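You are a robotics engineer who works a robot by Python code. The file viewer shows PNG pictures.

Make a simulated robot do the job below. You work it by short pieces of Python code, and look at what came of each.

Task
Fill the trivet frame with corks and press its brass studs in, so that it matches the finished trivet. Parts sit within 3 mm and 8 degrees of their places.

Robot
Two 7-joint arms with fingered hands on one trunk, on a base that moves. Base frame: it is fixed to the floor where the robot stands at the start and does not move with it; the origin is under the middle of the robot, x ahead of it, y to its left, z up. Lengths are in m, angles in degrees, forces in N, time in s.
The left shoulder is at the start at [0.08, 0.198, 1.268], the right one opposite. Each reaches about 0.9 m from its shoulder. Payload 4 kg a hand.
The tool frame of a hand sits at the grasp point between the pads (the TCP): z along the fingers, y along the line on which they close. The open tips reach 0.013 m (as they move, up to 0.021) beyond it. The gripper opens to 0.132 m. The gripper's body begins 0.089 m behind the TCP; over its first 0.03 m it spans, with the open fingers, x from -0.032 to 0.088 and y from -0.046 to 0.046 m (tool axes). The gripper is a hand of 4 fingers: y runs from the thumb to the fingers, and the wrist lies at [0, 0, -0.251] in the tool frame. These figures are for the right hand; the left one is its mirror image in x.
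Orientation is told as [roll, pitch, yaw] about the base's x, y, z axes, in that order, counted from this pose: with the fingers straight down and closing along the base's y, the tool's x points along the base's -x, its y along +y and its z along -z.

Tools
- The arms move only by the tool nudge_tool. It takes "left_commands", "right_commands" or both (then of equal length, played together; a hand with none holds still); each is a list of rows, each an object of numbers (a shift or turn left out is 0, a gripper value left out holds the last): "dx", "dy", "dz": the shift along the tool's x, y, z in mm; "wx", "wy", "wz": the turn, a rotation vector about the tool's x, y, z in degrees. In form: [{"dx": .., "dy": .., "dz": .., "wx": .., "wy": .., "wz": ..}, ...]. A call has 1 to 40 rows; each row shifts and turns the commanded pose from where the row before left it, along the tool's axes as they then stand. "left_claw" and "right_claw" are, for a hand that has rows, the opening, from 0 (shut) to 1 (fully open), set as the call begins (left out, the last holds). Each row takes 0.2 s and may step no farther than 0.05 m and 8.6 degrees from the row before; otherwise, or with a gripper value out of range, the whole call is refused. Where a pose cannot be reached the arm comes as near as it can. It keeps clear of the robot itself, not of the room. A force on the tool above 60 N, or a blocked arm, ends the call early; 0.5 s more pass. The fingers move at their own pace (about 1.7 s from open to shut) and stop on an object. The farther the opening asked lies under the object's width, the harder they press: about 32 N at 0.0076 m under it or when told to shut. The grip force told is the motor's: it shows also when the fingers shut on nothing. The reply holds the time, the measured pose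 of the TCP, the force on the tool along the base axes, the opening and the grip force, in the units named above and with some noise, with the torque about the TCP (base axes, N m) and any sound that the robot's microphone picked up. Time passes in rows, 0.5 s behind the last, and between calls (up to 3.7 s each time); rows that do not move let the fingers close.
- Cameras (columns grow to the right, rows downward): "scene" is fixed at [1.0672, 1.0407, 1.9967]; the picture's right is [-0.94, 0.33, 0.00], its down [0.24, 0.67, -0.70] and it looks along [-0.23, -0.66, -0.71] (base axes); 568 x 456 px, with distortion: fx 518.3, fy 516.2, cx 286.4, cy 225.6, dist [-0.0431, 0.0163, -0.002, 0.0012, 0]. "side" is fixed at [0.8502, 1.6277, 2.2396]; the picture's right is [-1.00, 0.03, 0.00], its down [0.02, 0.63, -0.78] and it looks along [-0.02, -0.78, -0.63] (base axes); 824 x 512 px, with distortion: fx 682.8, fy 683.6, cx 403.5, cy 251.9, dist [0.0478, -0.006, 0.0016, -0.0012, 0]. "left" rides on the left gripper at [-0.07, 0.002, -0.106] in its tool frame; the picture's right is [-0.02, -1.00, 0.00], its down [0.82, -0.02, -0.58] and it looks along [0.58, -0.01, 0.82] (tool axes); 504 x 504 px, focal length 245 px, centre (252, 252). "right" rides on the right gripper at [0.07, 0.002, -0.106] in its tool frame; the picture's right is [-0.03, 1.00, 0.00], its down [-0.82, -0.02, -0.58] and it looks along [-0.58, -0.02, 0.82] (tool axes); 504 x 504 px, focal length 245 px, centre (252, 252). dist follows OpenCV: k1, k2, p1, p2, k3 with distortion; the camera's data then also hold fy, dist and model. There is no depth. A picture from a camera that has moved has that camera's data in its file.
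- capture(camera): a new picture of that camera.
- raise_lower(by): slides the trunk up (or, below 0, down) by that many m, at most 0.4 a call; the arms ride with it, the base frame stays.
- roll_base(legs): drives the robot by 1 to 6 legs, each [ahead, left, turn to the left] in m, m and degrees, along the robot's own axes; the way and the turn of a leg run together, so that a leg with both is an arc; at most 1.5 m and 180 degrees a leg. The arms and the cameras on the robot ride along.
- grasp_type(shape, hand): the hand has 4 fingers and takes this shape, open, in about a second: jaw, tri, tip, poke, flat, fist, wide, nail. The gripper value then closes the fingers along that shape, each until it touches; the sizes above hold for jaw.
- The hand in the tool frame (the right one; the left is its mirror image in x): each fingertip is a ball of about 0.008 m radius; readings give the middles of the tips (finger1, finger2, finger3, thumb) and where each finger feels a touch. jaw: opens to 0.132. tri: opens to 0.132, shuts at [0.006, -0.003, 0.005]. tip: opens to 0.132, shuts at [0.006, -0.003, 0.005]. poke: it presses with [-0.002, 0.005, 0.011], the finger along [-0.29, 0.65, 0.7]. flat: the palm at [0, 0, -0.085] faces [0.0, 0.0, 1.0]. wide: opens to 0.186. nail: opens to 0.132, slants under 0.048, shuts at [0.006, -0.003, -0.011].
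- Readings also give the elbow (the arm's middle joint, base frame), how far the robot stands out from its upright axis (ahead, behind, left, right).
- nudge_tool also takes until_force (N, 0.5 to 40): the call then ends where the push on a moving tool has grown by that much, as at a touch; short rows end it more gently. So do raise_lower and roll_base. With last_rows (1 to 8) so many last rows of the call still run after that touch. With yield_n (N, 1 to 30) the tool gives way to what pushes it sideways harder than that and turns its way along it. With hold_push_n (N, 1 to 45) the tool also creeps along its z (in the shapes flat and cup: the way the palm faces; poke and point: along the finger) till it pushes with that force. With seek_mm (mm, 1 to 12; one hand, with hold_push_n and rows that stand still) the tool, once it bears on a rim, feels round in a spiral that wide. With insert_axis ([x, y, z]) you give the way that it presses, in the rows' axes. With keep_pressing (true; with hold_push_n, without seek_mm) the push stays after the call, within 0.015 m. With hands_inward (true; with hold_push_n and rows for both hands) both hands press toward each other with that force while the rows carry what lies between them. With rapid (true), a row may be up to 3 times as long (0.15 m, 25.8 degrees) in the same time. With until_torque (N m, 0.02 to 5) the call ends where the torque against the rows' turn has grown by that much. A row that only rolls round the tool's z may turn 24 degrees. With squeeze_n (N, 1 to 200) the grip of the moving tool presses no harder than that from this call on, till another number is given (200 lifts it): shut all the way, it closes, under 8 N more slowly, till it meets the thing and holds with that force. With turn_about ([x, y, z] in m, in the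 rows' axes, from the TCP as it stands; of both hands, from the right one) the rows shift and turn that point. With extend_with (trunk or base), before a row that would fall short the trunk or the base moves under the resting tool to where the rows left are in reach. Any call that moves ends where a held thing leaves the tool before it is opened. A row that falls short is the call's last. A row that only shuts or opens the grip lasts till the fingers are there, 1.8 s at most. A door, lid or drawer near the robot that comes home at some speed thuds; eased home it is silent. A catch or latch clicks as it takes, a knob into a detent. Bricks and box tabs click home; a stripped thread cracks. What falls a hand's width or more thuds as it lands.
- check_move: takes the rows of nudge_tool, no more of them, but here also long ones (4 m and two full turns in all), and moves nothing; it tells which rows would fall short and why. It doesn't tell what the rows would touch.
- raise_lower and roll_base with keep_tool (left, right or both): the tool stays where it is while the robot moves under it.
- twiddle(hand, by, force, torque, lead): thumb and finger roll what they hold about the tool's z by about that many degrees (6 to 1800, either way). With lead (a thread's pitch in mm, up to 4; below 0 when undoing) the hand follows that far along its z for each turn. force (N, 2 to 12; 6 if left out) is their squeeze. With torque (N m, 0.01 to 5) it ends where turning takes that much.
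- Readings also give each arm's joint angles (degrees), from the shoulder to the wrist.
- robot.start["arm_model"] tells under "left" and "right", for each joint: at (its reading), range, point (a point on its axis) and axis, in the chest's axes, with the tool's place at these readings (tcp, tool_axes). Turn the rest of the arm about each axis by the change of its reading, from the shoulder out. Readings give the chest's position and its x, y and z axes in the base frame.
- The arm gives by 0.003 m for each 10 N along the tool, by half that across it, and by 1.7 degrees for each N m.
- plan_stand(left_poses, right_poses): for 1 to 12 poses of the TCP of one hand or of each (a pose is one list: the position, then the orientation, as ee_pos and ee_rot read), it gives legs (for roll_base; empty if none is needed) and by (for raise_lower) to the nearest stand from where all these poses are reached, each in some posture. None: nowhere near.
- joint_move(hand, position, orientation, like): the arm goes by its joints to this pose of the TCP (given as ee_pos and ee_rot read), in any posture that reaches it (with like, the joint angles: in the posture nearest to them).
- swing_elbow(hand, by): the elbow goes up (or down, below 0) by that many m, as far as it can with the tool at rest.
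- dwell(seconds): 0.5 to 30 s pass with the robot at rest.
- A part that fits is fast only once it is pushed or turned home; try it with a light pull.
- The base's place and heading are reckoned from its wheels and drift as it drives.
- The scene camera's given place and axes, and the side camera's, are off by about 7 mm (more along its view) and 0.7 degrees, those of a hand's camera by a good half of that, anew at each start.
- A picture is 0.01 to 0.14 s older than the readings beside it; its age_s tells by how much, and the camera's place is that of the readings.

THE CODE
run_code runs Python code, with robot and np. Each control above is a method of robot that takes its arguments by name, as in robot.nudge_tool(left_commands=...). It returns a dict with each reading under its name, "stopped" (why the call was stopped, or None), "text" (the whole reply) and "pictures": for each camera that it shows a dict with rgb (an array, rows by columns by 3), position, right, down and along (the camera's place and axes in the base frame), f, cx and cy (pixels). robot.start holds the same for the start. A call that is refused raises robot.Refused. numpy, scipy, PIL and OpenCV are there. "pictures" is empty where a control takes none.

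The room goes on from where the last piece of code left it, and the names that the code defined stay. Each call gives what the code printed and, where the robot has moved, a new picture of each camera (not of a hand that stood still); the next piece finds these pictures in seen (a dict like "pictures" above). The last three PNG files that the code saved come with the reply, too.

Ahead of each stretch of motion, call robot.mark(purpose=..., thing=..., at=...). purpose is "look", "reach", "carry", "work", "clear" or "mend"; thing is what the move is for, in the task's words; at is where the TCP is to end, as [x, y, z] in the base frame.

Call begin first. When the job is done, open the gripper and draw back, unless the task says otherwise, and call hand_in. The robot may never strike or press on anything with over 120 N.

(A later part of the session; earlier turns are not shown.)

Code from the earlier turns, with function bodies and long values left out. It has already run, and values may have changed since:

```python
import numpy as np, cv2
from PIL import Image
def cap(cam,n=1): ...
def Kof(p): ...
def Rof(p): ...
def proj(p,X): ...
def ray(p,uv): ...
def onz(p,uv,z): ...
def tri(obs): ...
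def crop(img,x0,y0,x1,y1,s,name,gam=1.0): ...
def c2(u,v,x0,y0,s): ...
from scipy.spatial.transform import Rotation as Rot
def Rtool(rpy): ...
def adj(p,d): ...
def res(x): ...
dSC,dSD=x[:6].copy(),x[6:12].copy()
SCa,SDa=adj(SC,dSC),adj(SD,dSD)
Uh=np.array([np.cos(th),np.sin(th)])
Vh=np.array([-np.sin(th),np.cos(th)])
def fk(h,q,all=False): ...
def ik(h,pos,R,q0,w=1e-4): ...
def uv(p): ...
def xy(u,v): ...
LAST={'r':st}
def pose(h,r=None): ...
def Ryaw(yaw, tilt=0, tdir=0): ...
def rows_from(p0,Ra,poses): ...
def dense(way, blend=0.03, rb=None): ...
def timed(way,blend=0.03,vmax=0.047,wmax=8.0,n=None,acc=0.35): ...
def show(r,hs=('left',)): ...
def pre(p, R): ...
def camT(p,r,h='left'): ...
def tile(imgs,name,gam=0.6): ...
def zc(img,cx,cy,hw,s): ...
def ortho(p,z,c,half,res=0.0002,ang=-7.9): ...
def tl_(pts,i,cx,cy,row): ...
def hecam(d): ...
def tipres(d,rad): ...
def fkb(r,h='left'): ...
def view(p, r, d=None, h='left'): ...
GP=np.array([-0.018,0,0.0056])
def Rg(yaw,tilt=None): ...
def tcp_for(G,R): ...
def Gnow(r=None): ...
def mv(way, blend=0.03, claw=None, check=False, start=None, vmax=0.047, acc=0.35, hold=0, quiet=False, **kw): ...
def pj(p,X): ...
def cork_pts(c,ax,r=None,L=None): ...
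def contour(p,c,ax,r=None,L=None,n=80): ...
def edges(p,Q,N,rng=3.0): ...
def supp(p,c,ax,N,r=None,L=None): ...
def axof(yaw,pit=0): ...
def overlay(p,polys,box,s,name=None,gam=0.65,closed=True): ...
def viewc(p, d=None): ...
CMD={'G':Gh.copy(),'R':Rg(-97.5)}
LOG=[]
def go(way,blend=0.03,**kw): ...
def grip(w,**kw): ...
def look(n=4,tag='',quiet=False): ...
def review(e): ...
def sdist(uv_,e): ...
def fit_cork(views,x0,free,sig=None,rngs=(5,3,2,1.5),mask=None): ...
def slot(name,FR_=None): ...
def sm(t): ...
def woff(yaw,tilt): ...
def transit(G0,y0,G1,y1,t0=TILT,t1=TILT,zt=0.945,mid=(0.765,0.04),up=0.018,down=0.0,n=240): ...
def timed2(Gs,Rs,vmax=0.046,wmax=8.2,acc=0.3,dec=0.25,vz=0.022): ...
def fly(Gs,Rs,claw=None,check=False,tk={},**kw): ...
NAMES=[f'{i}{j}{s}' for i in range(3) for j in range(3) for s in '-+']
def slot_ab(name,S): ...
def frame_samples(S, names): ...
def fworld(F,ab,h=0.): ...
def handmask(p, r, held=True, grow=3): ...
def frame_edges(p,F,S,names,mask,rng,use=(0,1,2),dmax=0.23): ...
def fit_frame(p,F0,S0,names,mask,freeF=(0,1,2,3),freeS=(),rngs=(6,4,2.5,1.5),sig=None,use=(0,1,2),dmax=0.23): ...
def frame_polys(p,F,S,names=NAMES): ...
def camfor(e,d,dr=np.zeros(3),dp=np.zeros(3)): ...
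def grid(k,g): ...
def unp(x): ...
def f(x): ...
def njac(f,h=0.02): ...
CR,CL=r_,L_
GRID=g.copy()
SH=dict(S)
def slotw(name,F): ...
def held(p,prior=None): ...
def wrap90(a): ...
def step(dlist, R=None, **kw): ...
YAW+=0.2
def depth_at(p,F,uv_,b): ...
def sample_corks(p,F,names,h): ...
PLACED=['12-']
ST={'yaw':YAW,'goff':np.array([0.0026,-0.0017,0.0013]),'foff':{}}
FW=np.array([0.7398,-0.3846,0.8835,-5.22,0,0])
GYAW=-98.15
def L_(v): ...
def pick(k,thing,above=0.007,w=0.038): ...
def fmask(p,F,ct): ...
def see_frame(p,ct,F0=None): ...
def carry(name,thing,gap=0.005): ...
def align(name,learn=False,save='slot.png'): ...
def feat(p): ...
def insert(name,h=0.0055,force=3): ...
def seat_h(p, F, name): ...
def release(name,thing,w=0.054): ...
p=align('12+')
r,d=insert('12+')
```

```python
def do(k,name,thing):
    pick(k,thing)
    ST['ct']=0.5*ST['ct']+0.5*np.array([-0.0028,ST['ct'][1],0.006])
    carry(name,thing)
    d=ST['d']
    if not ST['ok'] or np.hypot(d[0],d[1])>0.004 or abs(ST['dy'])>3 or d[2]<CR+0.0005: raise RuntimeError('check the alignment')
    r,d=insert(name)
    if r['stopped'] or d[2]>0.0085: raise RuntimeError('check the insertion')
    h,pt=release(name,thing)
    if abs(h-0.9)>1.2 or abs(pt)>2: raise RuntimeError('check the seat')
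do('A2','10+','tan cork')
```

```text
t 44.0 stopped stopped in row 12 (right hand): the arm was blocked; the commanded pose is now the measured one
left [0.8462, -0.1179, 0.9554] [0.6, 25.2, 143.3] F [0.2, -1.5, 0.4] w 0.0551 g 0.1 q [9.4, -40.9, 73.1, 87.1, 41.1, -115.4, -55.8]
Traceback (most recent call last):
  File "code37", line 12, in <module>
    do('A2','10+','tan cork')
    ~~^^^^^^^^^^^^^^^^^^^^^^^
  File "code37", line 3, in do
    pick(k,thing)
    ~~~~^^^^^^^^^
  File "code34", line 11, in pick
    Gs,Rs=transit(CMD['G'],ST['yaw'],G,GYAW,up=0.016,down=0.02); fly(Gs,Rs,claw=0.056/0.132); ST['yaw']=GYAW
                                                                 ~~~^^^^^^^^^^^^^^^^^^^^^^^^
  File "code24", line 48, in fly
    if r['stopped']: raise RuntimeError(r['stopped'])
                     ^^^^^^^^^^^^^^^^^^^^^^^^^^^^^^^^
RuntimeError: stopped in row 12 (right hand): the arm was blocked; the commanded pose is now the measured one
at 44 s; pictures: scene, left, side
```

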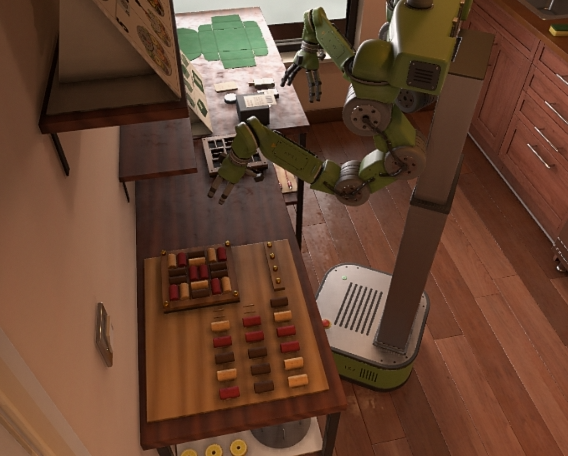

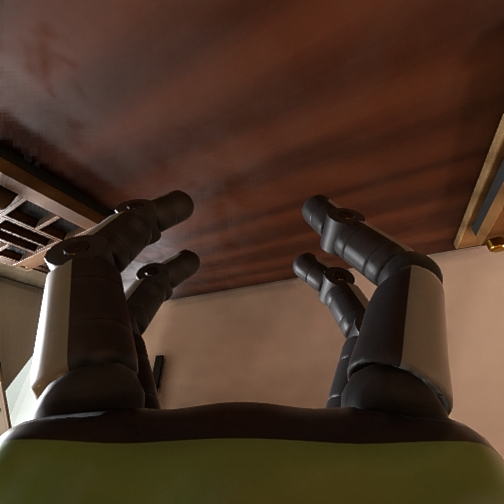

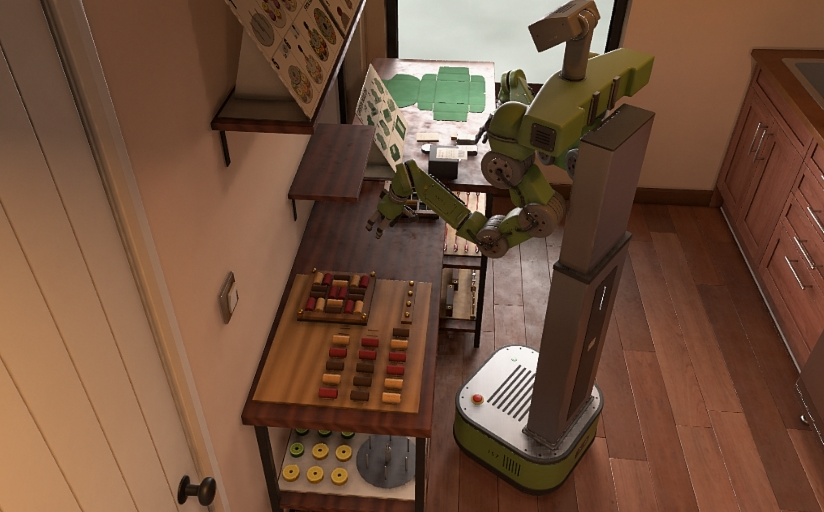

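```python
print(LAST['r']['text'])
for e in LOG:
    r=e['r']; print(e['tag'],r['chest position'][2],r['right_ee_pos'],r['right_ee_rot'],r['right_joint angles'],r['right_ft_force'],r['left_elbow'])
R9=cap('right',2); crop(R9['f32'],0,0,504,504,1.5,'a.png',0.7)
S9=cap('scene',4); crop(S9['f32'],220,0,480,230,4,'b.png',0.7)
```

```text
time: 44.0
left_ee_pos: [0.8462, -0.1179, 0.9554]
left_ee_rot: [0.6, 25.2, 143.3]
left_ft_force: [0.2, -1.5, 0.4]
left_moment: [0.02, 0.0, -0.02]
left_width: 0.0551
left_gripper_force: 0.1
left_shape: tip
left_fingertips: [[-0.0182, 0.0365, 0.0055], [0.0179, 0.0362, 0.0051], [0.0174, -0.0356, 0.005], [-0.0182, -0.0354, 0.0059]]
left_joint angles: [9.4, -40.9, 73.1, 87.1, 41.1, -115.4, -55.8]
left_elbow: [0.5174, 0.0989, 1.0653]
right_ee_pos: [0.4444, -0.5199, 0.989]
right_ee_rot: [0.0, -15.2, 25.3]
right_ft_force: [-0.5, 0.3, -0.1]
right_moment: [0.01, -0.02, 0.02]
right_width: 0.132
right_gripper_force: 0.1
right_shape: jaw
right_fingertips: [[0.0175, 0.0741, 0.0048], [-0.0172, 0.0737, 0.0053], [-0.0184, -0.0745, 0.0052], [0.018, -0.0744, 0.0051]]
right_joint angles: [28.3, -27.9, 92.4, 52.1, 127.1, 159.4, -67.1]
right_elbow: [0.2823, -0.2765, 1.1275]
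left joints allow a turn about the tool's z of: [130.0, 0.0]
the left upper arm leant on something, up to 21 N
trunk travel left (down, up): [-0.725, 0.115]
robot x, y, heading: [0.3223, 0.0064, -40.9]
stands out: [0.528, 0.275, 0.32, 0.435]
chest position: [0.3236, 0.0064, 1.3157]
chest axes: [[0.7525, -0.6586, -0.0015], [0.6586, 0.7525, 0.0004], [0.0009, -0.0013, 1.0]]
stops so far: 1
stopped in row 12 (right hand): the arm was blocked; the commanded pose is now the measured one
hover B1 1.309 [0.4435, -0.5195, 0.99] [0.0, -15.2, 25.3] [28.3, -28.1, 94.3, 50.7, 126.2, 160.3, -67.9] [-0.2, -0.6, -0.2] [0.5795, 0.1157, 1.0526]
at B1 1.309 [0.4438, -0.5195, 0.9899] [0.0, -15.2, 25.3] [28.3, -28.1, 94.3, 50.7, 126.2, 160.3, -67.9] [0.1, 0.6, -0.2] [0.5749, 0.1179, 1.0438]
gripped B1 1.309 [0.4437, -0.5196, 0.9899] [0.0, -15.2, 25.3] [28.3, -28.1, 94.3, 50.7, 126.2, 160.3, -67.9] [0.4, 0.4, 1.0] [0.5749, 0.1179, 1.0438]
hover 12- 1.3148 [0.4442, -0.5198, 0.9891] [0.0, -15.2, 25.3] [28.4, -28.1, 93.0, 51.8, 126.8, 159.6, -67.4] [-0.2, 0.0, -0.2] [0.5876, -0.0071, 1.0588]
pre 12- 1.3148 [0.4444, -0.5199, 0.989] [0.0, -15.2, 25.3] [28.4, -28.1, 93.0, 51.8, 126.8, 159.6, -67.4] [-0.4, 0.1, -0.4] [0.5887, -0.0075, 1.05]
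in 12- 1.3148 [0.4445, -0.5198, 0.9891] [0.0, -15.2, 25.3] [28.4, -28.1, 93.0, 51.8, 126.8, 159.6, -67.4] [0.1, -0.4, 0.1] [0.5858, -0.0079, 1.0513]
rel 12- 1.3148 [0.4443, -0.52, 0.989] [0.0, -15.2, 25.3] [28.4, -28.1, 93.0, 51.8, 126.8, 159.6, -67.4] [-1.0, -0.9, -0.4] [0.5877, -0.0098, 1.0506]
at A1 1.3136 [0.4447, -0.5197, 0.9893] [0.0, -15.2, 25.3] [28.3, -28.0, 92.9, 51.8, 126.8, 159.6, -67.3] [-0.1, -1.1, -0.4] [0.6408, 0.1227, 1.0781]
held A1 1.3136 [0.4447, -0.5197, 0.9893] [0.0, -15.2, 25.3] [28.3, -28.0, 92.9, 51.8, 126.8, 159.6, -67.3] [-0.9, 0.4, -0.1] [0.6408, 0.1227, 1.0781]
over 12+ 1.3108 [0.4441, -0.52, 0.989] [0.0, -15.2, 25.3] [28.4, -28.2, 93.8, 51.2, 126.5, 160.0, -67.7] [0.2, 0.2, 0.3] [0.5767, 0.014, 1.0609]
over 12+ 1.3108 [0.4441, -0.52, 0.989] [0.0, -15.2, 25.3] [28.4, -28.2, 93.8, 51.2, 126.5, 160.0, -67.7] [0.2, 0.2, 0.3] [0.5767, 0.014, 1.0609]
in 12+ 1.3108 [0.444, -0.52, 0.9889] [0.0, -15.2, 25.3] [28.4, -28.2, 93.8, 51.2, 126.5, 160.0, -67.7] [0.0, -0.5, -0.1] [0.5758, 0.0149, 1.0571]
rel 12+ 1.3108 [0.4441, -0.52, 0.989] [0.0, -15.2, 25.3] [28.4, -28.2, 93.8, 51.2, 126.5, 160.0, -67.7] [-0.3, -0.5, -0.6] [0.5758, 0.0149, 1.0571]
at 44 s; pictures: a.png, b.png
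```

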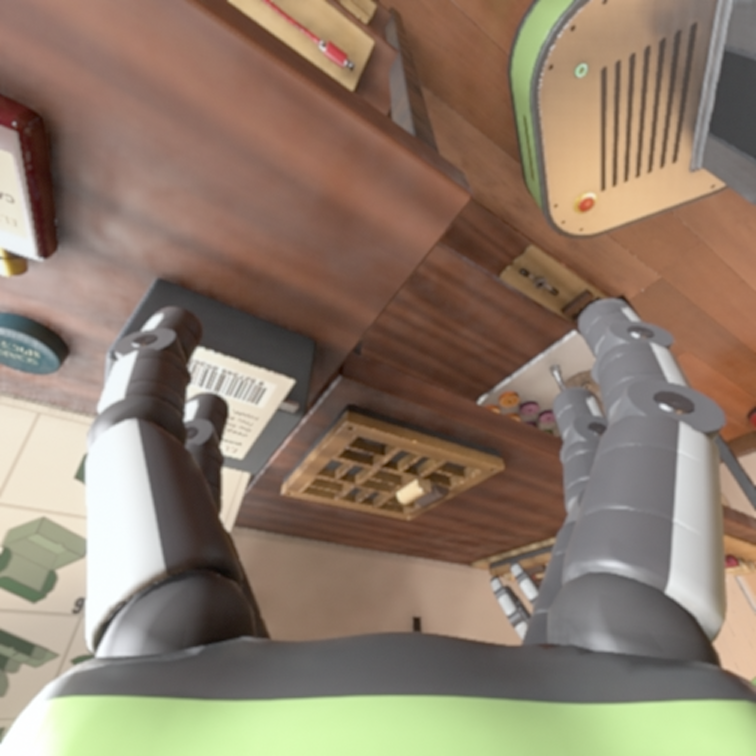

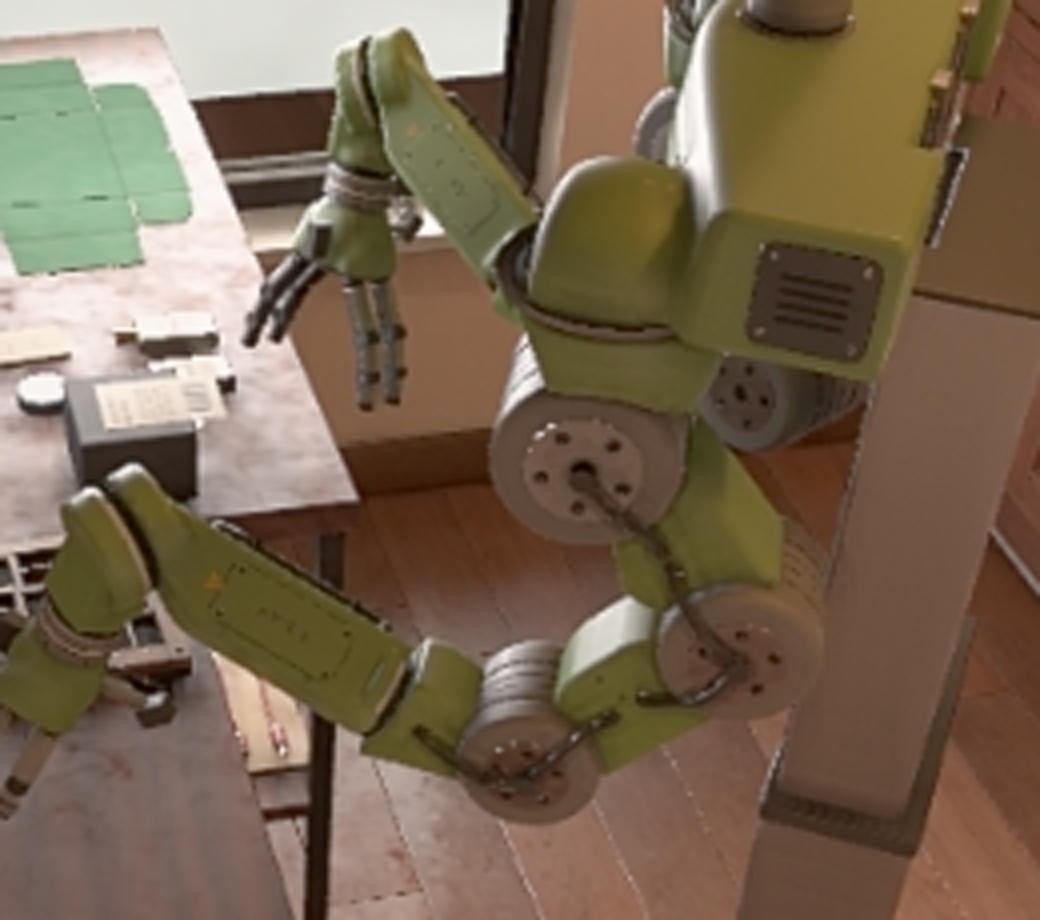

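```python
for e in LOG:
    print(e['tag'],[l for l in e['r']['text'].split('\n') if 'lean' in l or 'stops' in l or 'allow' in l])
print('column foot',onz(SDa,[c2(*p,530,330,5) for p in [(592,452),(758,447),(483,172)]],0.262).round(3))
r=LAST['r']; q=np.array(r['left_joint angles']); p,R,J=fk('left',q,True); print(J.round(3))
C=np.array(r['chest axes']).T; ch=np.array(r['chest position'])
def chestw(X): return np.atleast_2d(X)@C.T+ch
SD9=cap('side',4); S9a=adj(S9,dSC); SD9a=adj(SD9,dSD)
def ovd(p,polys,box,s):
    return overlay(p,polys,box,s,gam=0.6)
ax=np.array([np.sin(np.radians(q[0])),-np.cos(np.radians(q[0])),0]); e1=np.array([np.cos(np.radians(q[0])),np.sin(np.radians(q[0])),0]); t=np.linspace(0,2*np.pi,30)
ims=[]
for cam,box in ((S9a,(330,90,470,220)),(SD9a,(480,150,620,280))):
    polys=[]
    for k,rad,hw in ((1,0.06,0.06),(2,0.052,0.055),(3,0.046,0.045)):
        for s_ in(-1,1): polys.append(proj(cam,chestw(J[k]+ax*s_*hw+rad*(np.outer(np.cos(t),e1)+np.outer(np.sin(t),[0,0,1])))))
    for z in(-0.12,-0.33): polys.append((proj(cam,chestw([[-0.075,-0.13,z],[-0.075,0.13,z],[-0.18,0.13,z],[-0.18,-0.13,z]])),(255,0,255)))
    ims.append(ovd(cam,polys,box,5))
Image.fromarray(np.hstack(ims)).save('a.png')
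```

```text
hover B1 ["left joints allow a turn about the tool's z of: [200.0, -150.0]"]
at B1 ["left joints allow a turn about the tool's z of: [190.0, -150.0]"]
gripped B1 ["left joints allow a turn about the tool's z of: [190.0, -150.0]"]
hover 12- ["left joints allow a turn about the tool's z of: [90.0, -270.0]"]
pre 12- ["left joints allow a turn about the tool's z of: [90.0, -270.0]"]
in 12- ["left joints allow a turn about the tool's z of: [90.0, -270.0]"]
rel 12- ["left joints allow a turn about the tool's z of: [90.0, -270.0]"]
at A1 ["left joints allow a turn about the tool's z of: [190.0, -150.0]"]
held A1 ["left joints allow a turn about the tool's z of: [190.0, -150.0]"]
over 12+ ["left joints allow a turn about the tool's z of: [90.0, -270.0]"]
over 12+ ["left joints allow a turn about the tool's z of: [90.0, -270.0]"]
in 12+ ["left joints allow a turn about the tool's z of: [90.0, -270.0]"]
rel 12+ ["left joints allow a turn about the tool's z of: [90.0, -270.0]"]
column foot [[-0.067  0.131  0.262]
 [-0.184  0.13   0.262]
 [-0.068 -0.129  0.262]]
[[ 0.076  0.197  0.1  ]
 [ 0.077  0.197  0.001]
 [-0.031  0.179 -0.127]
 [ 0.087  0.198 -0.249]
 [ 0.189  0.215 -0.233]
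 [ 0.367  0.245 -0.131]
 [ 0.397  0.246 -0.194]]
at 44 s; pictures: a.png
```

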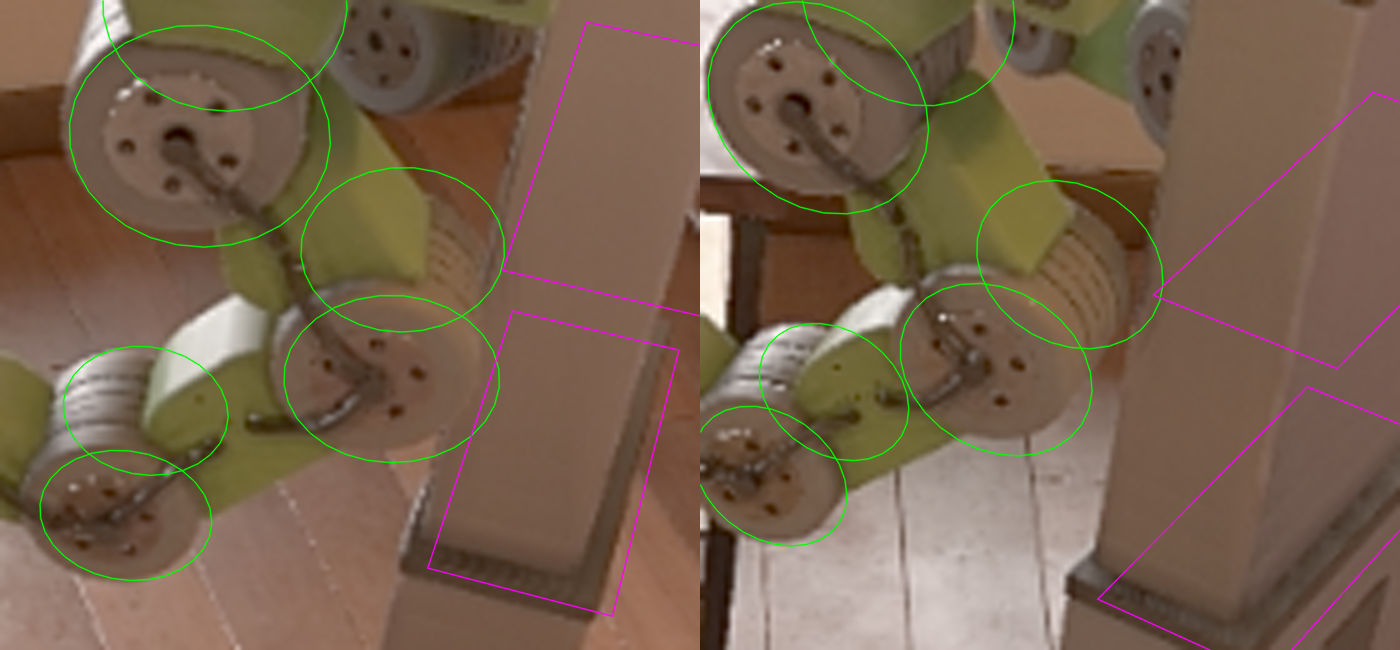

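```python
def colgap(r):
    q=np.radians(r['left_joint angles']); e1=np.array([np.cos(q[0]),np.sin(q[0])]); ax=np.array([e1[1],-e1[0]])
    c=np.array([0.0767,0.197])+(0.168*np.sin(q[1])-0.05)*e1; P_=c+np.linspace(-.055,.055,12)[:,None]*ax
    return float(np.hypot(np.maximum(P_[:,0]+0.072,0),np.maximum(P_[:,1]-0.128,0)).min())
def show(r,hs=('left',)):
    LAST['r']=r
    print('t',r['time'],*([] if not r['stopped'] else ['STOPPED',r['stopped']]),*[f"{h} {r[h+'_ee_pos']} {r[h+'_ee_rot']} F {r[h+'_ft_force']} w {r[h+'_width']} g {r[h+'_gripper_force']} q {r[h+'_joint angles']}" for h in hs])
    for l in r['text'].split('\n'):
        if any(w in l for w in('lean','sound','heard','click','thud','struck','bump','fell','short','left the')): print('  !!',l)
robot.mark(purpose='mend',thing='stand: room between the left upper arm and the column',at=L_(pose('left')[0]))
a=np.radians(-6.5+40.9)
r=robot.roll_base(legs=[[float(-0.062*np.cos(a)),float(-0.062*np.sin(a)),0.0]],keep_tool='both'); show(r,('left','right')); print(r['text'][-420:]); print(colgap(r))
C=np.array(r['chest axes']).T; SHO=np.array(r['chest position'])+C@[0.0767,0.197,0]; print(uv(SHO),SHO)
```

```text
t 45.9 left [0.848, -0.121, 0.9563] [0.6, 25.2, 143.1] F [0.0, -0.1, -0.4] w 0.0551 g 0.1 q [13.6, -27.1, 71.2, 74.4, 42.5, -114.6, -60.1] right [0.4453, -0.5231, 0.9891] [0.1, -15.2, 25.3] F [-0.4, -0.1, 0.5] w 0.132 g 0.0 q [20.6, -15.4, 82.1, 51.4, 128.7, 157.5, -57.6]
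  !! the left upper arm leant on something, up to 9 N
nt angles: [20.6, -15.4, 82.1, 51.4, 128.7, 157.5, -57.6]
right_elbow: [0.2512, -0.298, 1.12]
the left upper arm leant on something, up to 9 N
trunk travel left (down, up): [-0.725, 0.115]
robot x, y, heading: [0.2591, 0.0122, -41.2]
stands out: [0.579, 0.275, 0.354, 0.4]
chest position: [0.2615, 0.0115, 1.3169]
chest axes: [[0.7527, -0.6583, -0.0012], [0.6583, 0.7527, 0.0006], [0.0005, -0.0013, 1.0]]
stops so far: 1
0.03434653718651137
[0.43365947 0.15940662] [0.44891719 0.10929029 1.31692616]
at 46 s; pictures: scene, side
```

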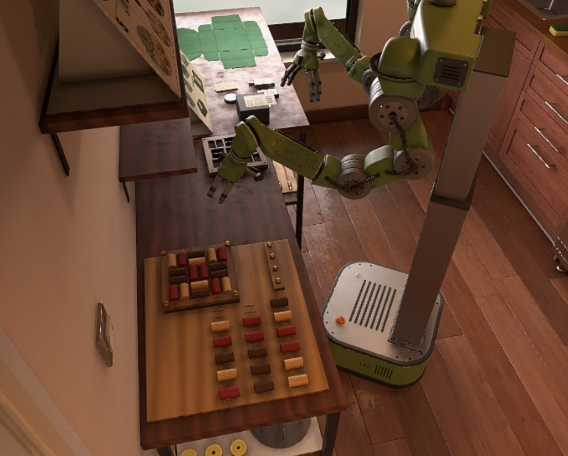

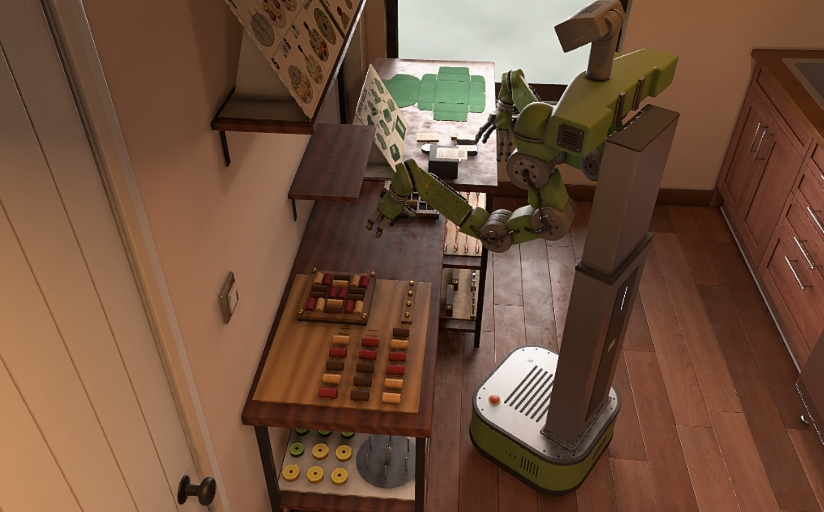

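```python
ENV=np.array([(0.06,s*0.022,z) for s in(-1,1) for z in np.linspace(-0.185,-0.13,6)]+[(a*0.036,s*0.048,z) for a in(-1,1) for s in(-1,1) for z in np.linspace(-0.16,-0.085,7)]
  +[(a*0.032,s*0.072,-0.05) for a in(-1,1) for s in(-1,1)]+[(-0.098,s*0.02,z) for s in(-1,1) for z in(-0.09,-0.135)]
  +list(Rot.random(150,random_state=2).apply([0.058,0,0])+[0,0,-0.245])+[(0.038*np.cos(t),0.038*np.sin(t),-0.185) for t in np.linspace(0,6.28,12)])
def clearances(Gs,Rs):
    sh=9;rm=9
    for G,R in zip(Gs[::3],Rs[::3]):
        T=tcp_for(G,R); X=ENV@R.T+T; u=X[:,:2]@Uh; v=X[:,:2]@Vh
        dd=np.sqrt(np.maximum(0.918+0.018*(v-0.034)-u,0)**2+np.maximum(v-0.036,0)**2+np.maximum(np.abs(X[:,2]-1.088)-0.016,0)**2); sh=min(sh,dd.min())
        rm=min(rm,np.linalg.norm((T+R@[0,0,-0.251]-SHO)[:2]))
    return sh,rm
_transit=transit
def transit(G0,y0,G1,y1,**kw):
    best=None
    for mu in np.arange(0.77,0.84,0.005):
        Gs,Rs=_transit(G0,y0,G1,y1,mid=(mu,0.12),n=120,**kw); sh,rm=clearances(Gs,Rs); sc=min(sh-0.03,(rm-0.36)*0.7)
        if best is None or sc>best[0]: best=(sc,mu,sh,rm)
    print('path: mid %.3f shelf gap %.3f least radius %.3f'%best[1:])
    if best[2]<0.022 or best[3]<0.348: raise RuntimeError('tight path')
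    return _transit(G0,y0,G1,y1,mid=(best[1],0.12),**kw)
CMD['G']=Gnow(); CMD['R']=pose('left')[1]; ST['yaw']=143.1-360
c=grid('A2',GRID); back=np.array([np.cos(np.radians(GYAW)),np.sin(np.radians(GYAW)),0])
G=c+[0,0,0.007+0.024]+0.001*back
robot.mark(purpose='reach',thing='tan cork',at=L_(tcp_for(G-[0,0,0.024],Rg(GYAW))))
Gs,Rs=transit(CMD['G'],ST['yaw'],G,GYAW,up=0,down=0.005,zt=CMD['G'][2]); fly(Gs,Rs); ST['yaw']=GYAW
p=look(4,'over A2'); ims=[]
for k in ('A2','A3','B2','C1','C2'):
    c=grid(k,GRID); x,er=fit_cork([p],[*c,GRID[3],CR,CL,0],[0,1,2,3],sig=[4,4,1,1],rngs=(8,5,3,2,1.5)); print(k,((x[:3]-c)*1000).round(1),round(x[3],1),round(er,2)); ims.append(contour(p,x[:3],axof(x[3]))[0])
overlay(p,ims,(0,60,504,300),2,'a.png');
```

```text
path: mid 0.805 shelf gap 0.031 least radius 0.356
t 50.5 left [0.9635, 0.3189, 0.9242] [-0.2, 25.0, -98.2] F [-0.6, -0.3, -0.1] w 0.0551 g 0.1 q [53.0, 10.7, 58.0, 33.7, 14.2, -114.2, 14.5]
over A2 G [0.9615 0.3051 0.9115] read-cmd [-1.3  1.6 -0.3] [0.03 0.18 0.03]
A2 [ 1.9  1.1 -1.7] -7.9 0.27
A3 [ 1.6 -0.7 -0. ] -8.2 0.18
B2 [ 1.8  0.  -0.5] -8.1 0.17
C1 [ 0.1 -0.6  1.3] -6.2 0.07
C2 [ 3.2 -1.9  1.2] -6.9 0.21
at 51 s; pictures: scene, left, side, a.png
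```

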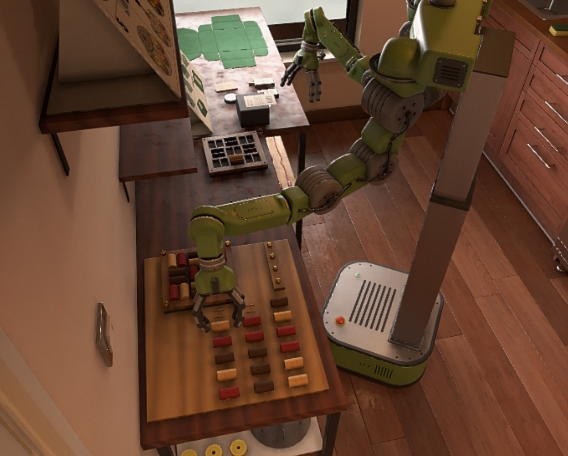

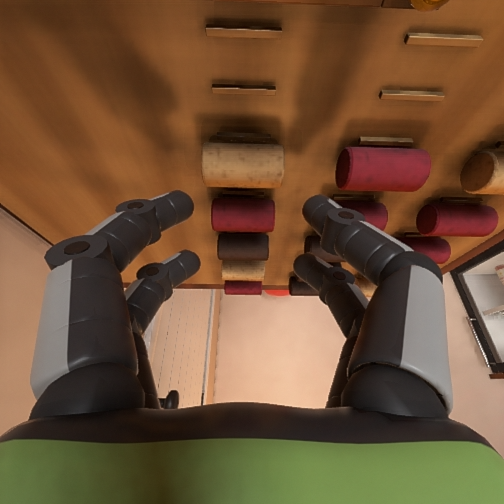

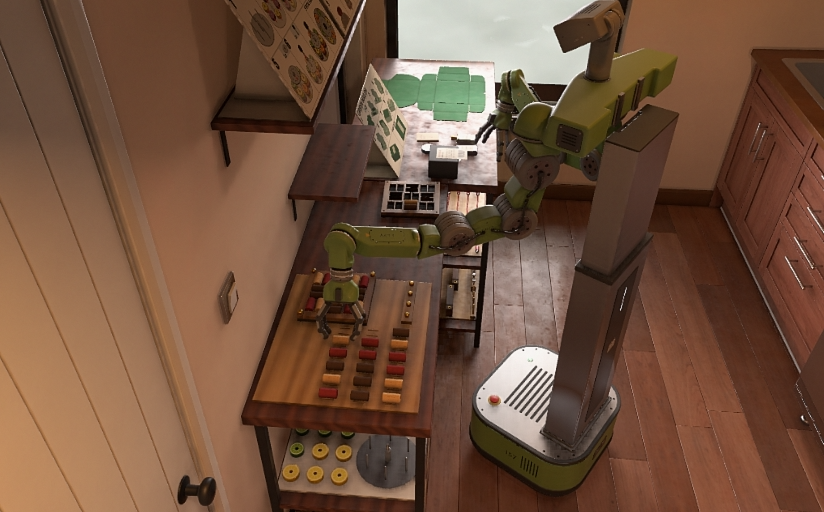

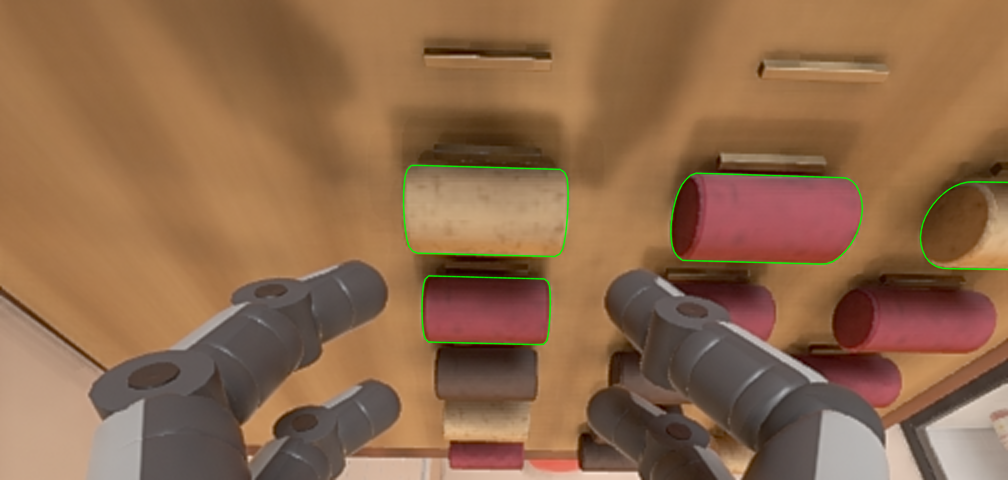

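```python
GRID[0]+=0.0018; GRID[2]-=0.0004; FW[0]+=0.0018; ST['goff']=np.array([0.0013,-0.0016,0.0004])
BACK=np.array([np.cos(np.radians(GYAW)),np.sin(np.radians(GYAW)),0])
def pickG(k,above): return grid(k,GRID)+[0,0,above]+0.001*BACK+ST['goff']
def at_pick(k,above=0.0065,w=0.038):
    c=grid(k,GRID); p=look(4,'at '+k,quiet=True); x,er=fit_cork([p],[*c,GRID[3],CR,CL,0],[0,1,2,3],sig=[3,3,1.5,1],rngs=(6,4,2,1.5))
    e=x[:3]+[0,0,above]+0.001*BACK-p['G']; print('pick error mm',(e*1000).round(1),'yaw',round(x[3],1),'fit',round(er,2))
    ST['goff']=ST['goff']+0.4*e*(er<0.45)
    im=overlay(p,[contour(p,x[:3],axof(x[3]))[0]],(150,130,350,270),2)
    if er>0.6 or np.abs(e).max()>0.0035: 
        Image.fromarray(im).save('pick.png'); raise RuntimeError('check the pick')
    r=grip(w); t=r.get('left_touch'); print('touch',t)
    if not t or t[0] is None or t[3] is None: raise RuntimeError('no grip')
    p=look(4,'held '+k,quiet=True); x,er,ct=held(p,p['Rt'].T@(x[:3]-p['G'])+[0,0,-0.001]); ST['ct']=ct
    print('in hand',(ct*1000).round(1),'world',((x[:3]-p['G'])*1000).round(1),round(er,2))
    ST['im_pick']=np.hstack([im,overlay(p,[contour(p,x[:3],axof(x[3]))[0]],(150,130,350,270),2)])
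def pick(k,thing,above=0.0065):
    G=pickG(k,above); robot.mark(purpose='reach',thing=thing,at=L_(tcp_for(G,Rg(GYAW))))
    Gs,Rs=transit(CMD['G'],ST['yaw'],G,GYAW,up=0.016,down=0.02); fly(Gs,Rs,claw=0.056/0.132); ST['yaw']=GYAW
    at_pick(k,above)
def put(name,thing):
    ST['ct']=0.5*ST['ct']+0.5*np.array([-0.003,ST['ct'][1],0.0055])
    carry(name,thing)
    d=ST['d']
    if not ST['ok'] or np.hypot(d[0],d[1])>0.0045 or abs(ST['dy'])>3 or d[2]<CR+0.0005: raise RuntimeError('check the alignment')
    r,d=insert(name)
    if r['stopped'] or d[2]>0.0085: raise RuntimeError('check the insertion')
    h,pt=release(name,thing)
    if abs(h-0.9)>1.2 or abs(pt)>2: raise RuntimeError('check the seat')
def do(k,name,thing): pick(k,thing); put(name,thing)
go([(pickG('A2',0.0065),Rg(GYAW))],vmax=0.015); at_pick('A2'); put('10+','tan cork')
```

```text
t 51.7 left [0.9681, 0.3168, 0.8994] [-0.3, 25.0, -98.2] F [0.2, -1.0, 0.7] w 0.0551 g 0.0 q [52.8, 11.7, 54.5, 32.9, 12.0, -109.9, 13.8]
pick error mm [0.2 0.4 0. ] yaw -8.0 fit 0.17
t 53.0 left [0.9682, 0.3168, 0.8998] [-0.2, 25.0, -98.2] F [-0.1, 0.5, -0.2] w 0.0353 g 3.8 q [52.8, 11.7, 54.5, 33.0, 12.0, -109.9, 13.8]
touch [[-0.0183, 0.0219, 0.0047], None, None, [-0.0181, -0.023, 0.0048]]
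in hand [-1.8 -0.1  6.2] world [ 0.   1.  -6.4] 0.22
path: mid 0.800 shelf gap 0.032 least radius 0.361
t 59.9 left [0.7366, -0.4395, 0.92] [-0.2, 24.9, 84.6] F [0.4, 0.6, -0.2] w 0.0365 g 2.7 q [-15.3, 19.9, 45.6, 37.2, 45.9, -99.7, -97.5]
over 10+ G [ 0.7379 -0.4256  0.9073] read-cmd [-1.8  0.2 -0.6] [ 0.08 -0.19  0.05]
frame [ 0.7406 -0.3846  0.8837 -5.136  -0.2745 -0.1572] 0.35 172 | in hand [-1.6  0.8  8. ] 0.34 | cork-slot [ 0.2 -1.2 15.5] lengthwise -0.3 dyaw 0.22
t 61.2 left [0.7384, -0.4384, 0.9094] [-0.2, 24.9, 84.6] F [-1.0, 0.4, 0.8] w 0.0347 g 2.9 q [-15.2, 19.7, 44.6, 37.3, 45.4, -98.4, -98.5]
in: cork-slot [2.4 1.6 9.6] in hand [-1.8 -0.7  5. ] dyaw -1.3 fits 0.34 0.42 173
Traceback (most recent call last):
  File "code42", line 31, in <module>
    go([(pickG('A2',0.0065),Rg(GYAW))],vmax=0.015); at_pick('A2'); put('10+','tan cork')
                                                                   ~~~^^^^^^^^^^^^^^^^^^
  File "code42", line 27, in put
    if r['stopped'] or d[2]>0.0085: raise RuntimeError('check the insertion')
                                    ^^^^^^^^^^^^^^^^^^^^^^^^^^^^^^^^^^^^^^^^^
RuntimeError: check the insertion
at 61 s; pictures: scene, left, side, slot.png
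```

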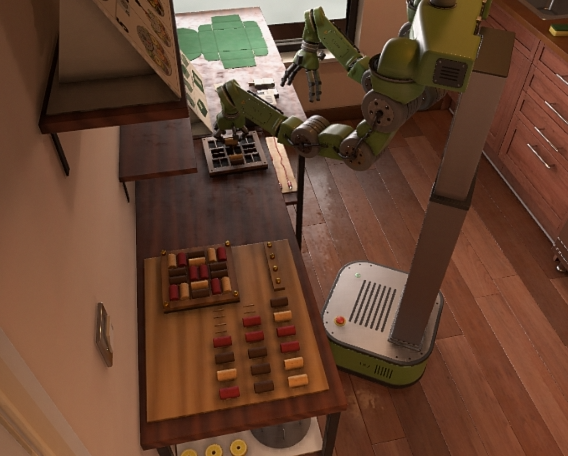

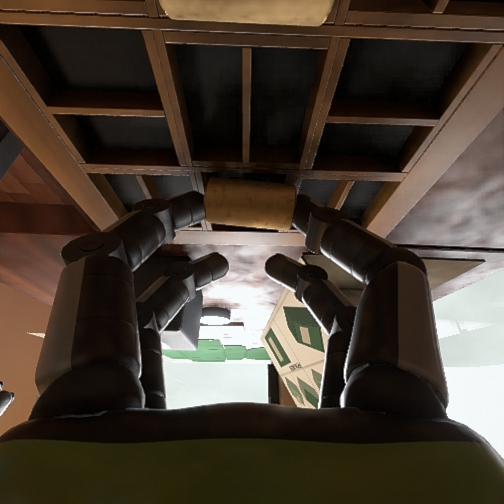

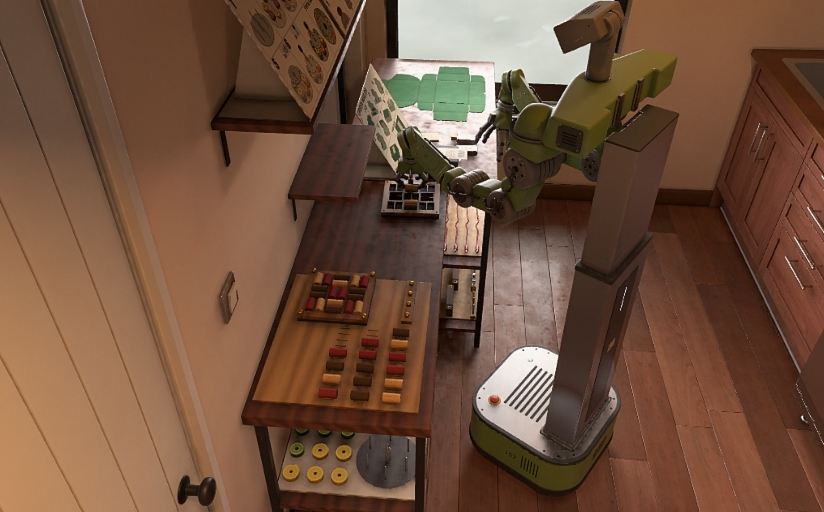

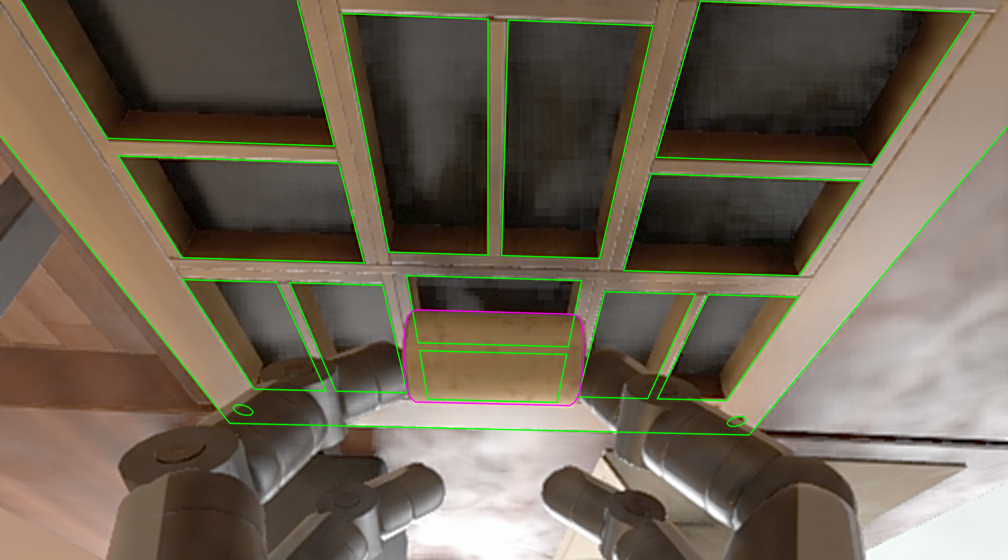

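```python
p=look(8,'in 10+ again'); print(LAST['r']['left_fingertips'],LAST['r'].get('left_touch'))
ct=ST['ct']; F,er,n=see_frame(p,ct,ST['F']); Sw=slotw('10+',F)
yaw=np.degrees(np.arctan2(p['Rt'][1,1],p['Rt'][0,1]))
x,ec=fit_cork([p],[*(p['G']+p['Rt']@[-0.002,-0.0007,0.005]),yaw,CR,CL,0],[0,1,2,3,6],sig=[3,3,3,1,5],rngs=(4,2,1.5,1.5))
print(F.round(4),((x[:3]-Sw)*1000).round(1),x[3],x[6],ec)
a=overlay(p,frame_polys(p,F,SH,['10+'])+[(contour(p,x[:3],axof(x[3],x[6]))[0],(255,0,255))],(170,140,330,250),6,gam=0.5)
b=overlay(p,[],(170,140,330,250),6,gam=0.5); Image.fromarray(np.vstack([a,b])).save('a.png')
for e in LOG:
    print(e['tag'],((e['p']['G']-e['cmdG'])*1000).round(1))
```

```text
in 10+ again G [ 0.7397 -0.4245  0.8967] read-cmd [ 0.2  0.1 -1.2] [ 0.08 -0.19 -0.06]
[[-0.018, 0.0264, 0.0054], [0.0183, 0.0186, 0.0026], [0.0179, -0.0193, 0.0032], [-0.0184, -0.0272, 0.0051]] [[-0.0184, 0.0216, 0.0045], None, None, [-0.0195, -0.0238, 0.0053]]
[ 0.7417 -0.3851  0.8817 -5.1617 -0.2566 -0.1479] [ 2.7  0.5 10.6] 176.5270736167468 -6.98847914171777 0.22293576626375966
hover B1 [-2.4  2.  -1.6]
at B1 [-2.6  1.7 -1.1]
gripped B1 [-2.8  1.6 -1.6]
hover 12- [-1.4 -1.3  0.1]
pre 12- [-1.7  1.2  0.6]
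in 12- [-1.6  0.6 -0.8]
rel 12- [-2.3  0.7  0.1]
at A1 [-1.2  1.4 -1.1]
held A1 [-1.2  1.4 -1.2]
over 12+ [-2.  -1.   0.1]
over 12+ [-2.  -1.   0.1]
in 12+ [-0.9  0.2  0.6]
rel 12+ [-0.6  0.2  0.7]
over A2 [-1.3  1.6 -0.3]
at A2 [ 0.2  1.1 -0.6]
held A2 [ 0.3  1.1 -0.2]
over 10+ [-1.8  0.2 -0.6]
in 10+ [ 0.2  0.1 -1.2]
in 10+ again [ 0.2  0.1 -1.2]
at 61 s; pictures: a.png
```

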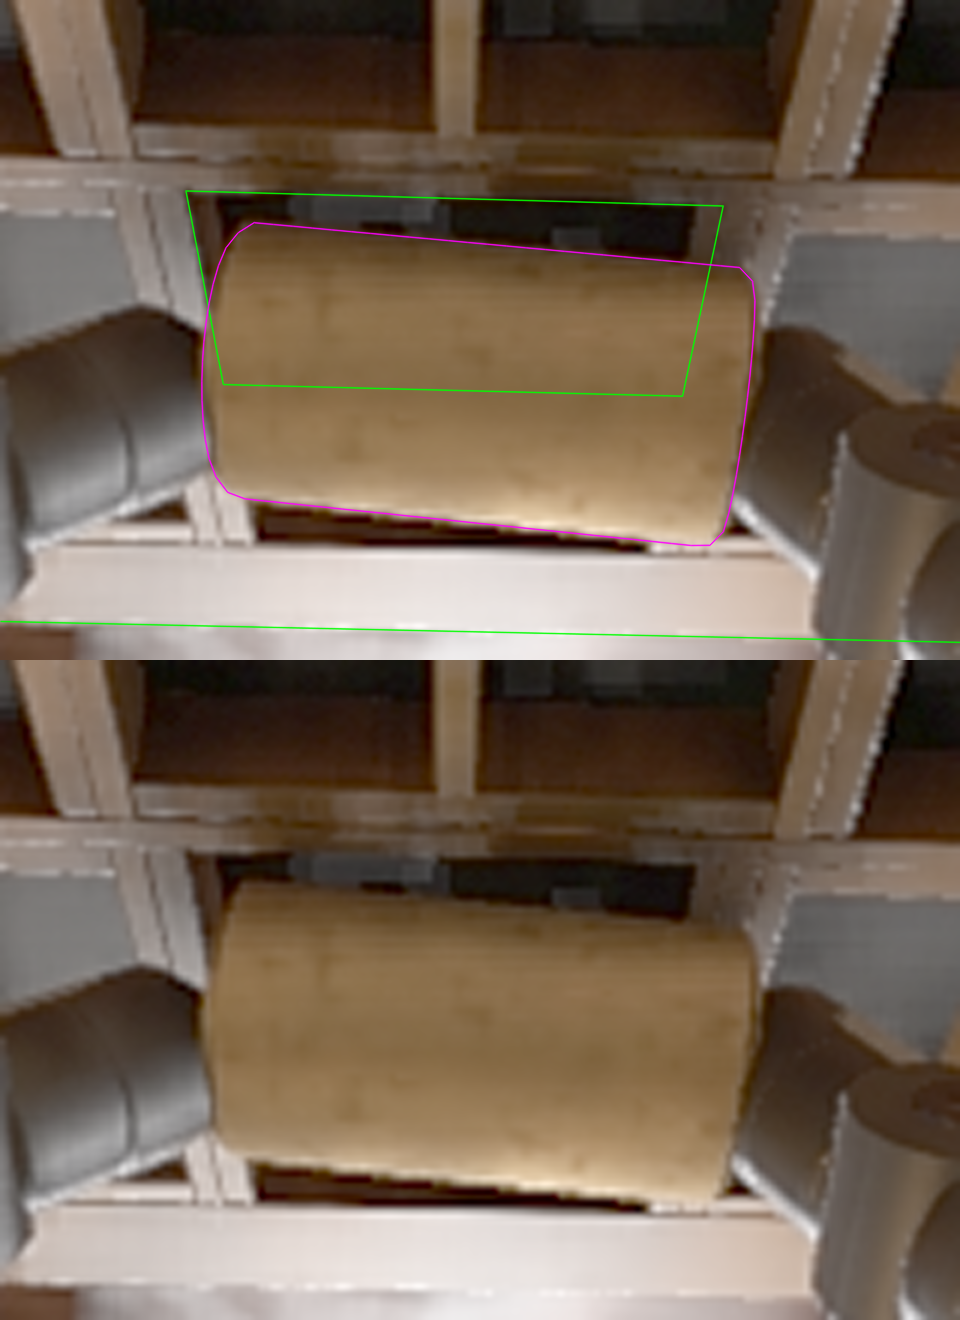

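```python
robot.mark(purpose='mend',thing='tan cork',at=L_(pose('left')[0]+[-0.004,0,-0.004]))
ea=axof(FW[3])
r=step([-0.002*ea,-0.002*ea,[0,0,-0.002],0.0004*ea+[0,0,-0.002]],until_force=5)
def measure_in(name):
    p=look(6,'in '+name,quiet=True); F,er,n=see_frame(p,ST['ct'],ST['F']); Sw=slotw(name,F)
    yaw=np.degrees(np.arctan2(p['Rt'][1,1],p['Rt'][0,1])); yaw=yaw+wrap90(F[3]-yaw)
    x,ec=fit_cork([p],[*(p['G']+p['Rt']@ST['ct']),yaw,CR,CL,0],[0,1,2,3,6],sig=[2,2,2,0.7,6],rngs=(6,4,2,1.5),mask=lambda Q,N:N[:,1]>-0.5)
    d=x[:3]-Sw; print('in: cork-slot',(d*1000).round(1),'along tool y',round(axof(yaw)@d*1000,1),'pitch',round(x[6],1),'fits',round(er,2),round(ec,2),n)
    ST.update(F=F,d=d,pit=x[6],im_in=overlay(p,frame_polys(p,F,SH,[name]),(160,125,340,255),3,gam=0.5)); return d,x[6],p
d,pt,p=measure_in('10+'); overlay(p,frame_polys(p,ST['F'],SH,['10+']),(170,140,330,250),6,'a.png',gam=0.5);
```

```text
t 62.5 left [0.7343, -0.4389, 0.9076] [-0.2, 24.9, 84.6] F [-0.8, -0.1, 0.0] w 0.0375 g 0.6 q [-15.5, 18.9, 44.8, 37.7, 45.2, -98.0, -98.4]
in: cork-slot [-0.8  0.4  5.9] along tool y 0.8 pitch -5.2 fits 0.39 0.21 161
at 62 s; pictures: scene, left, side, a.png
```

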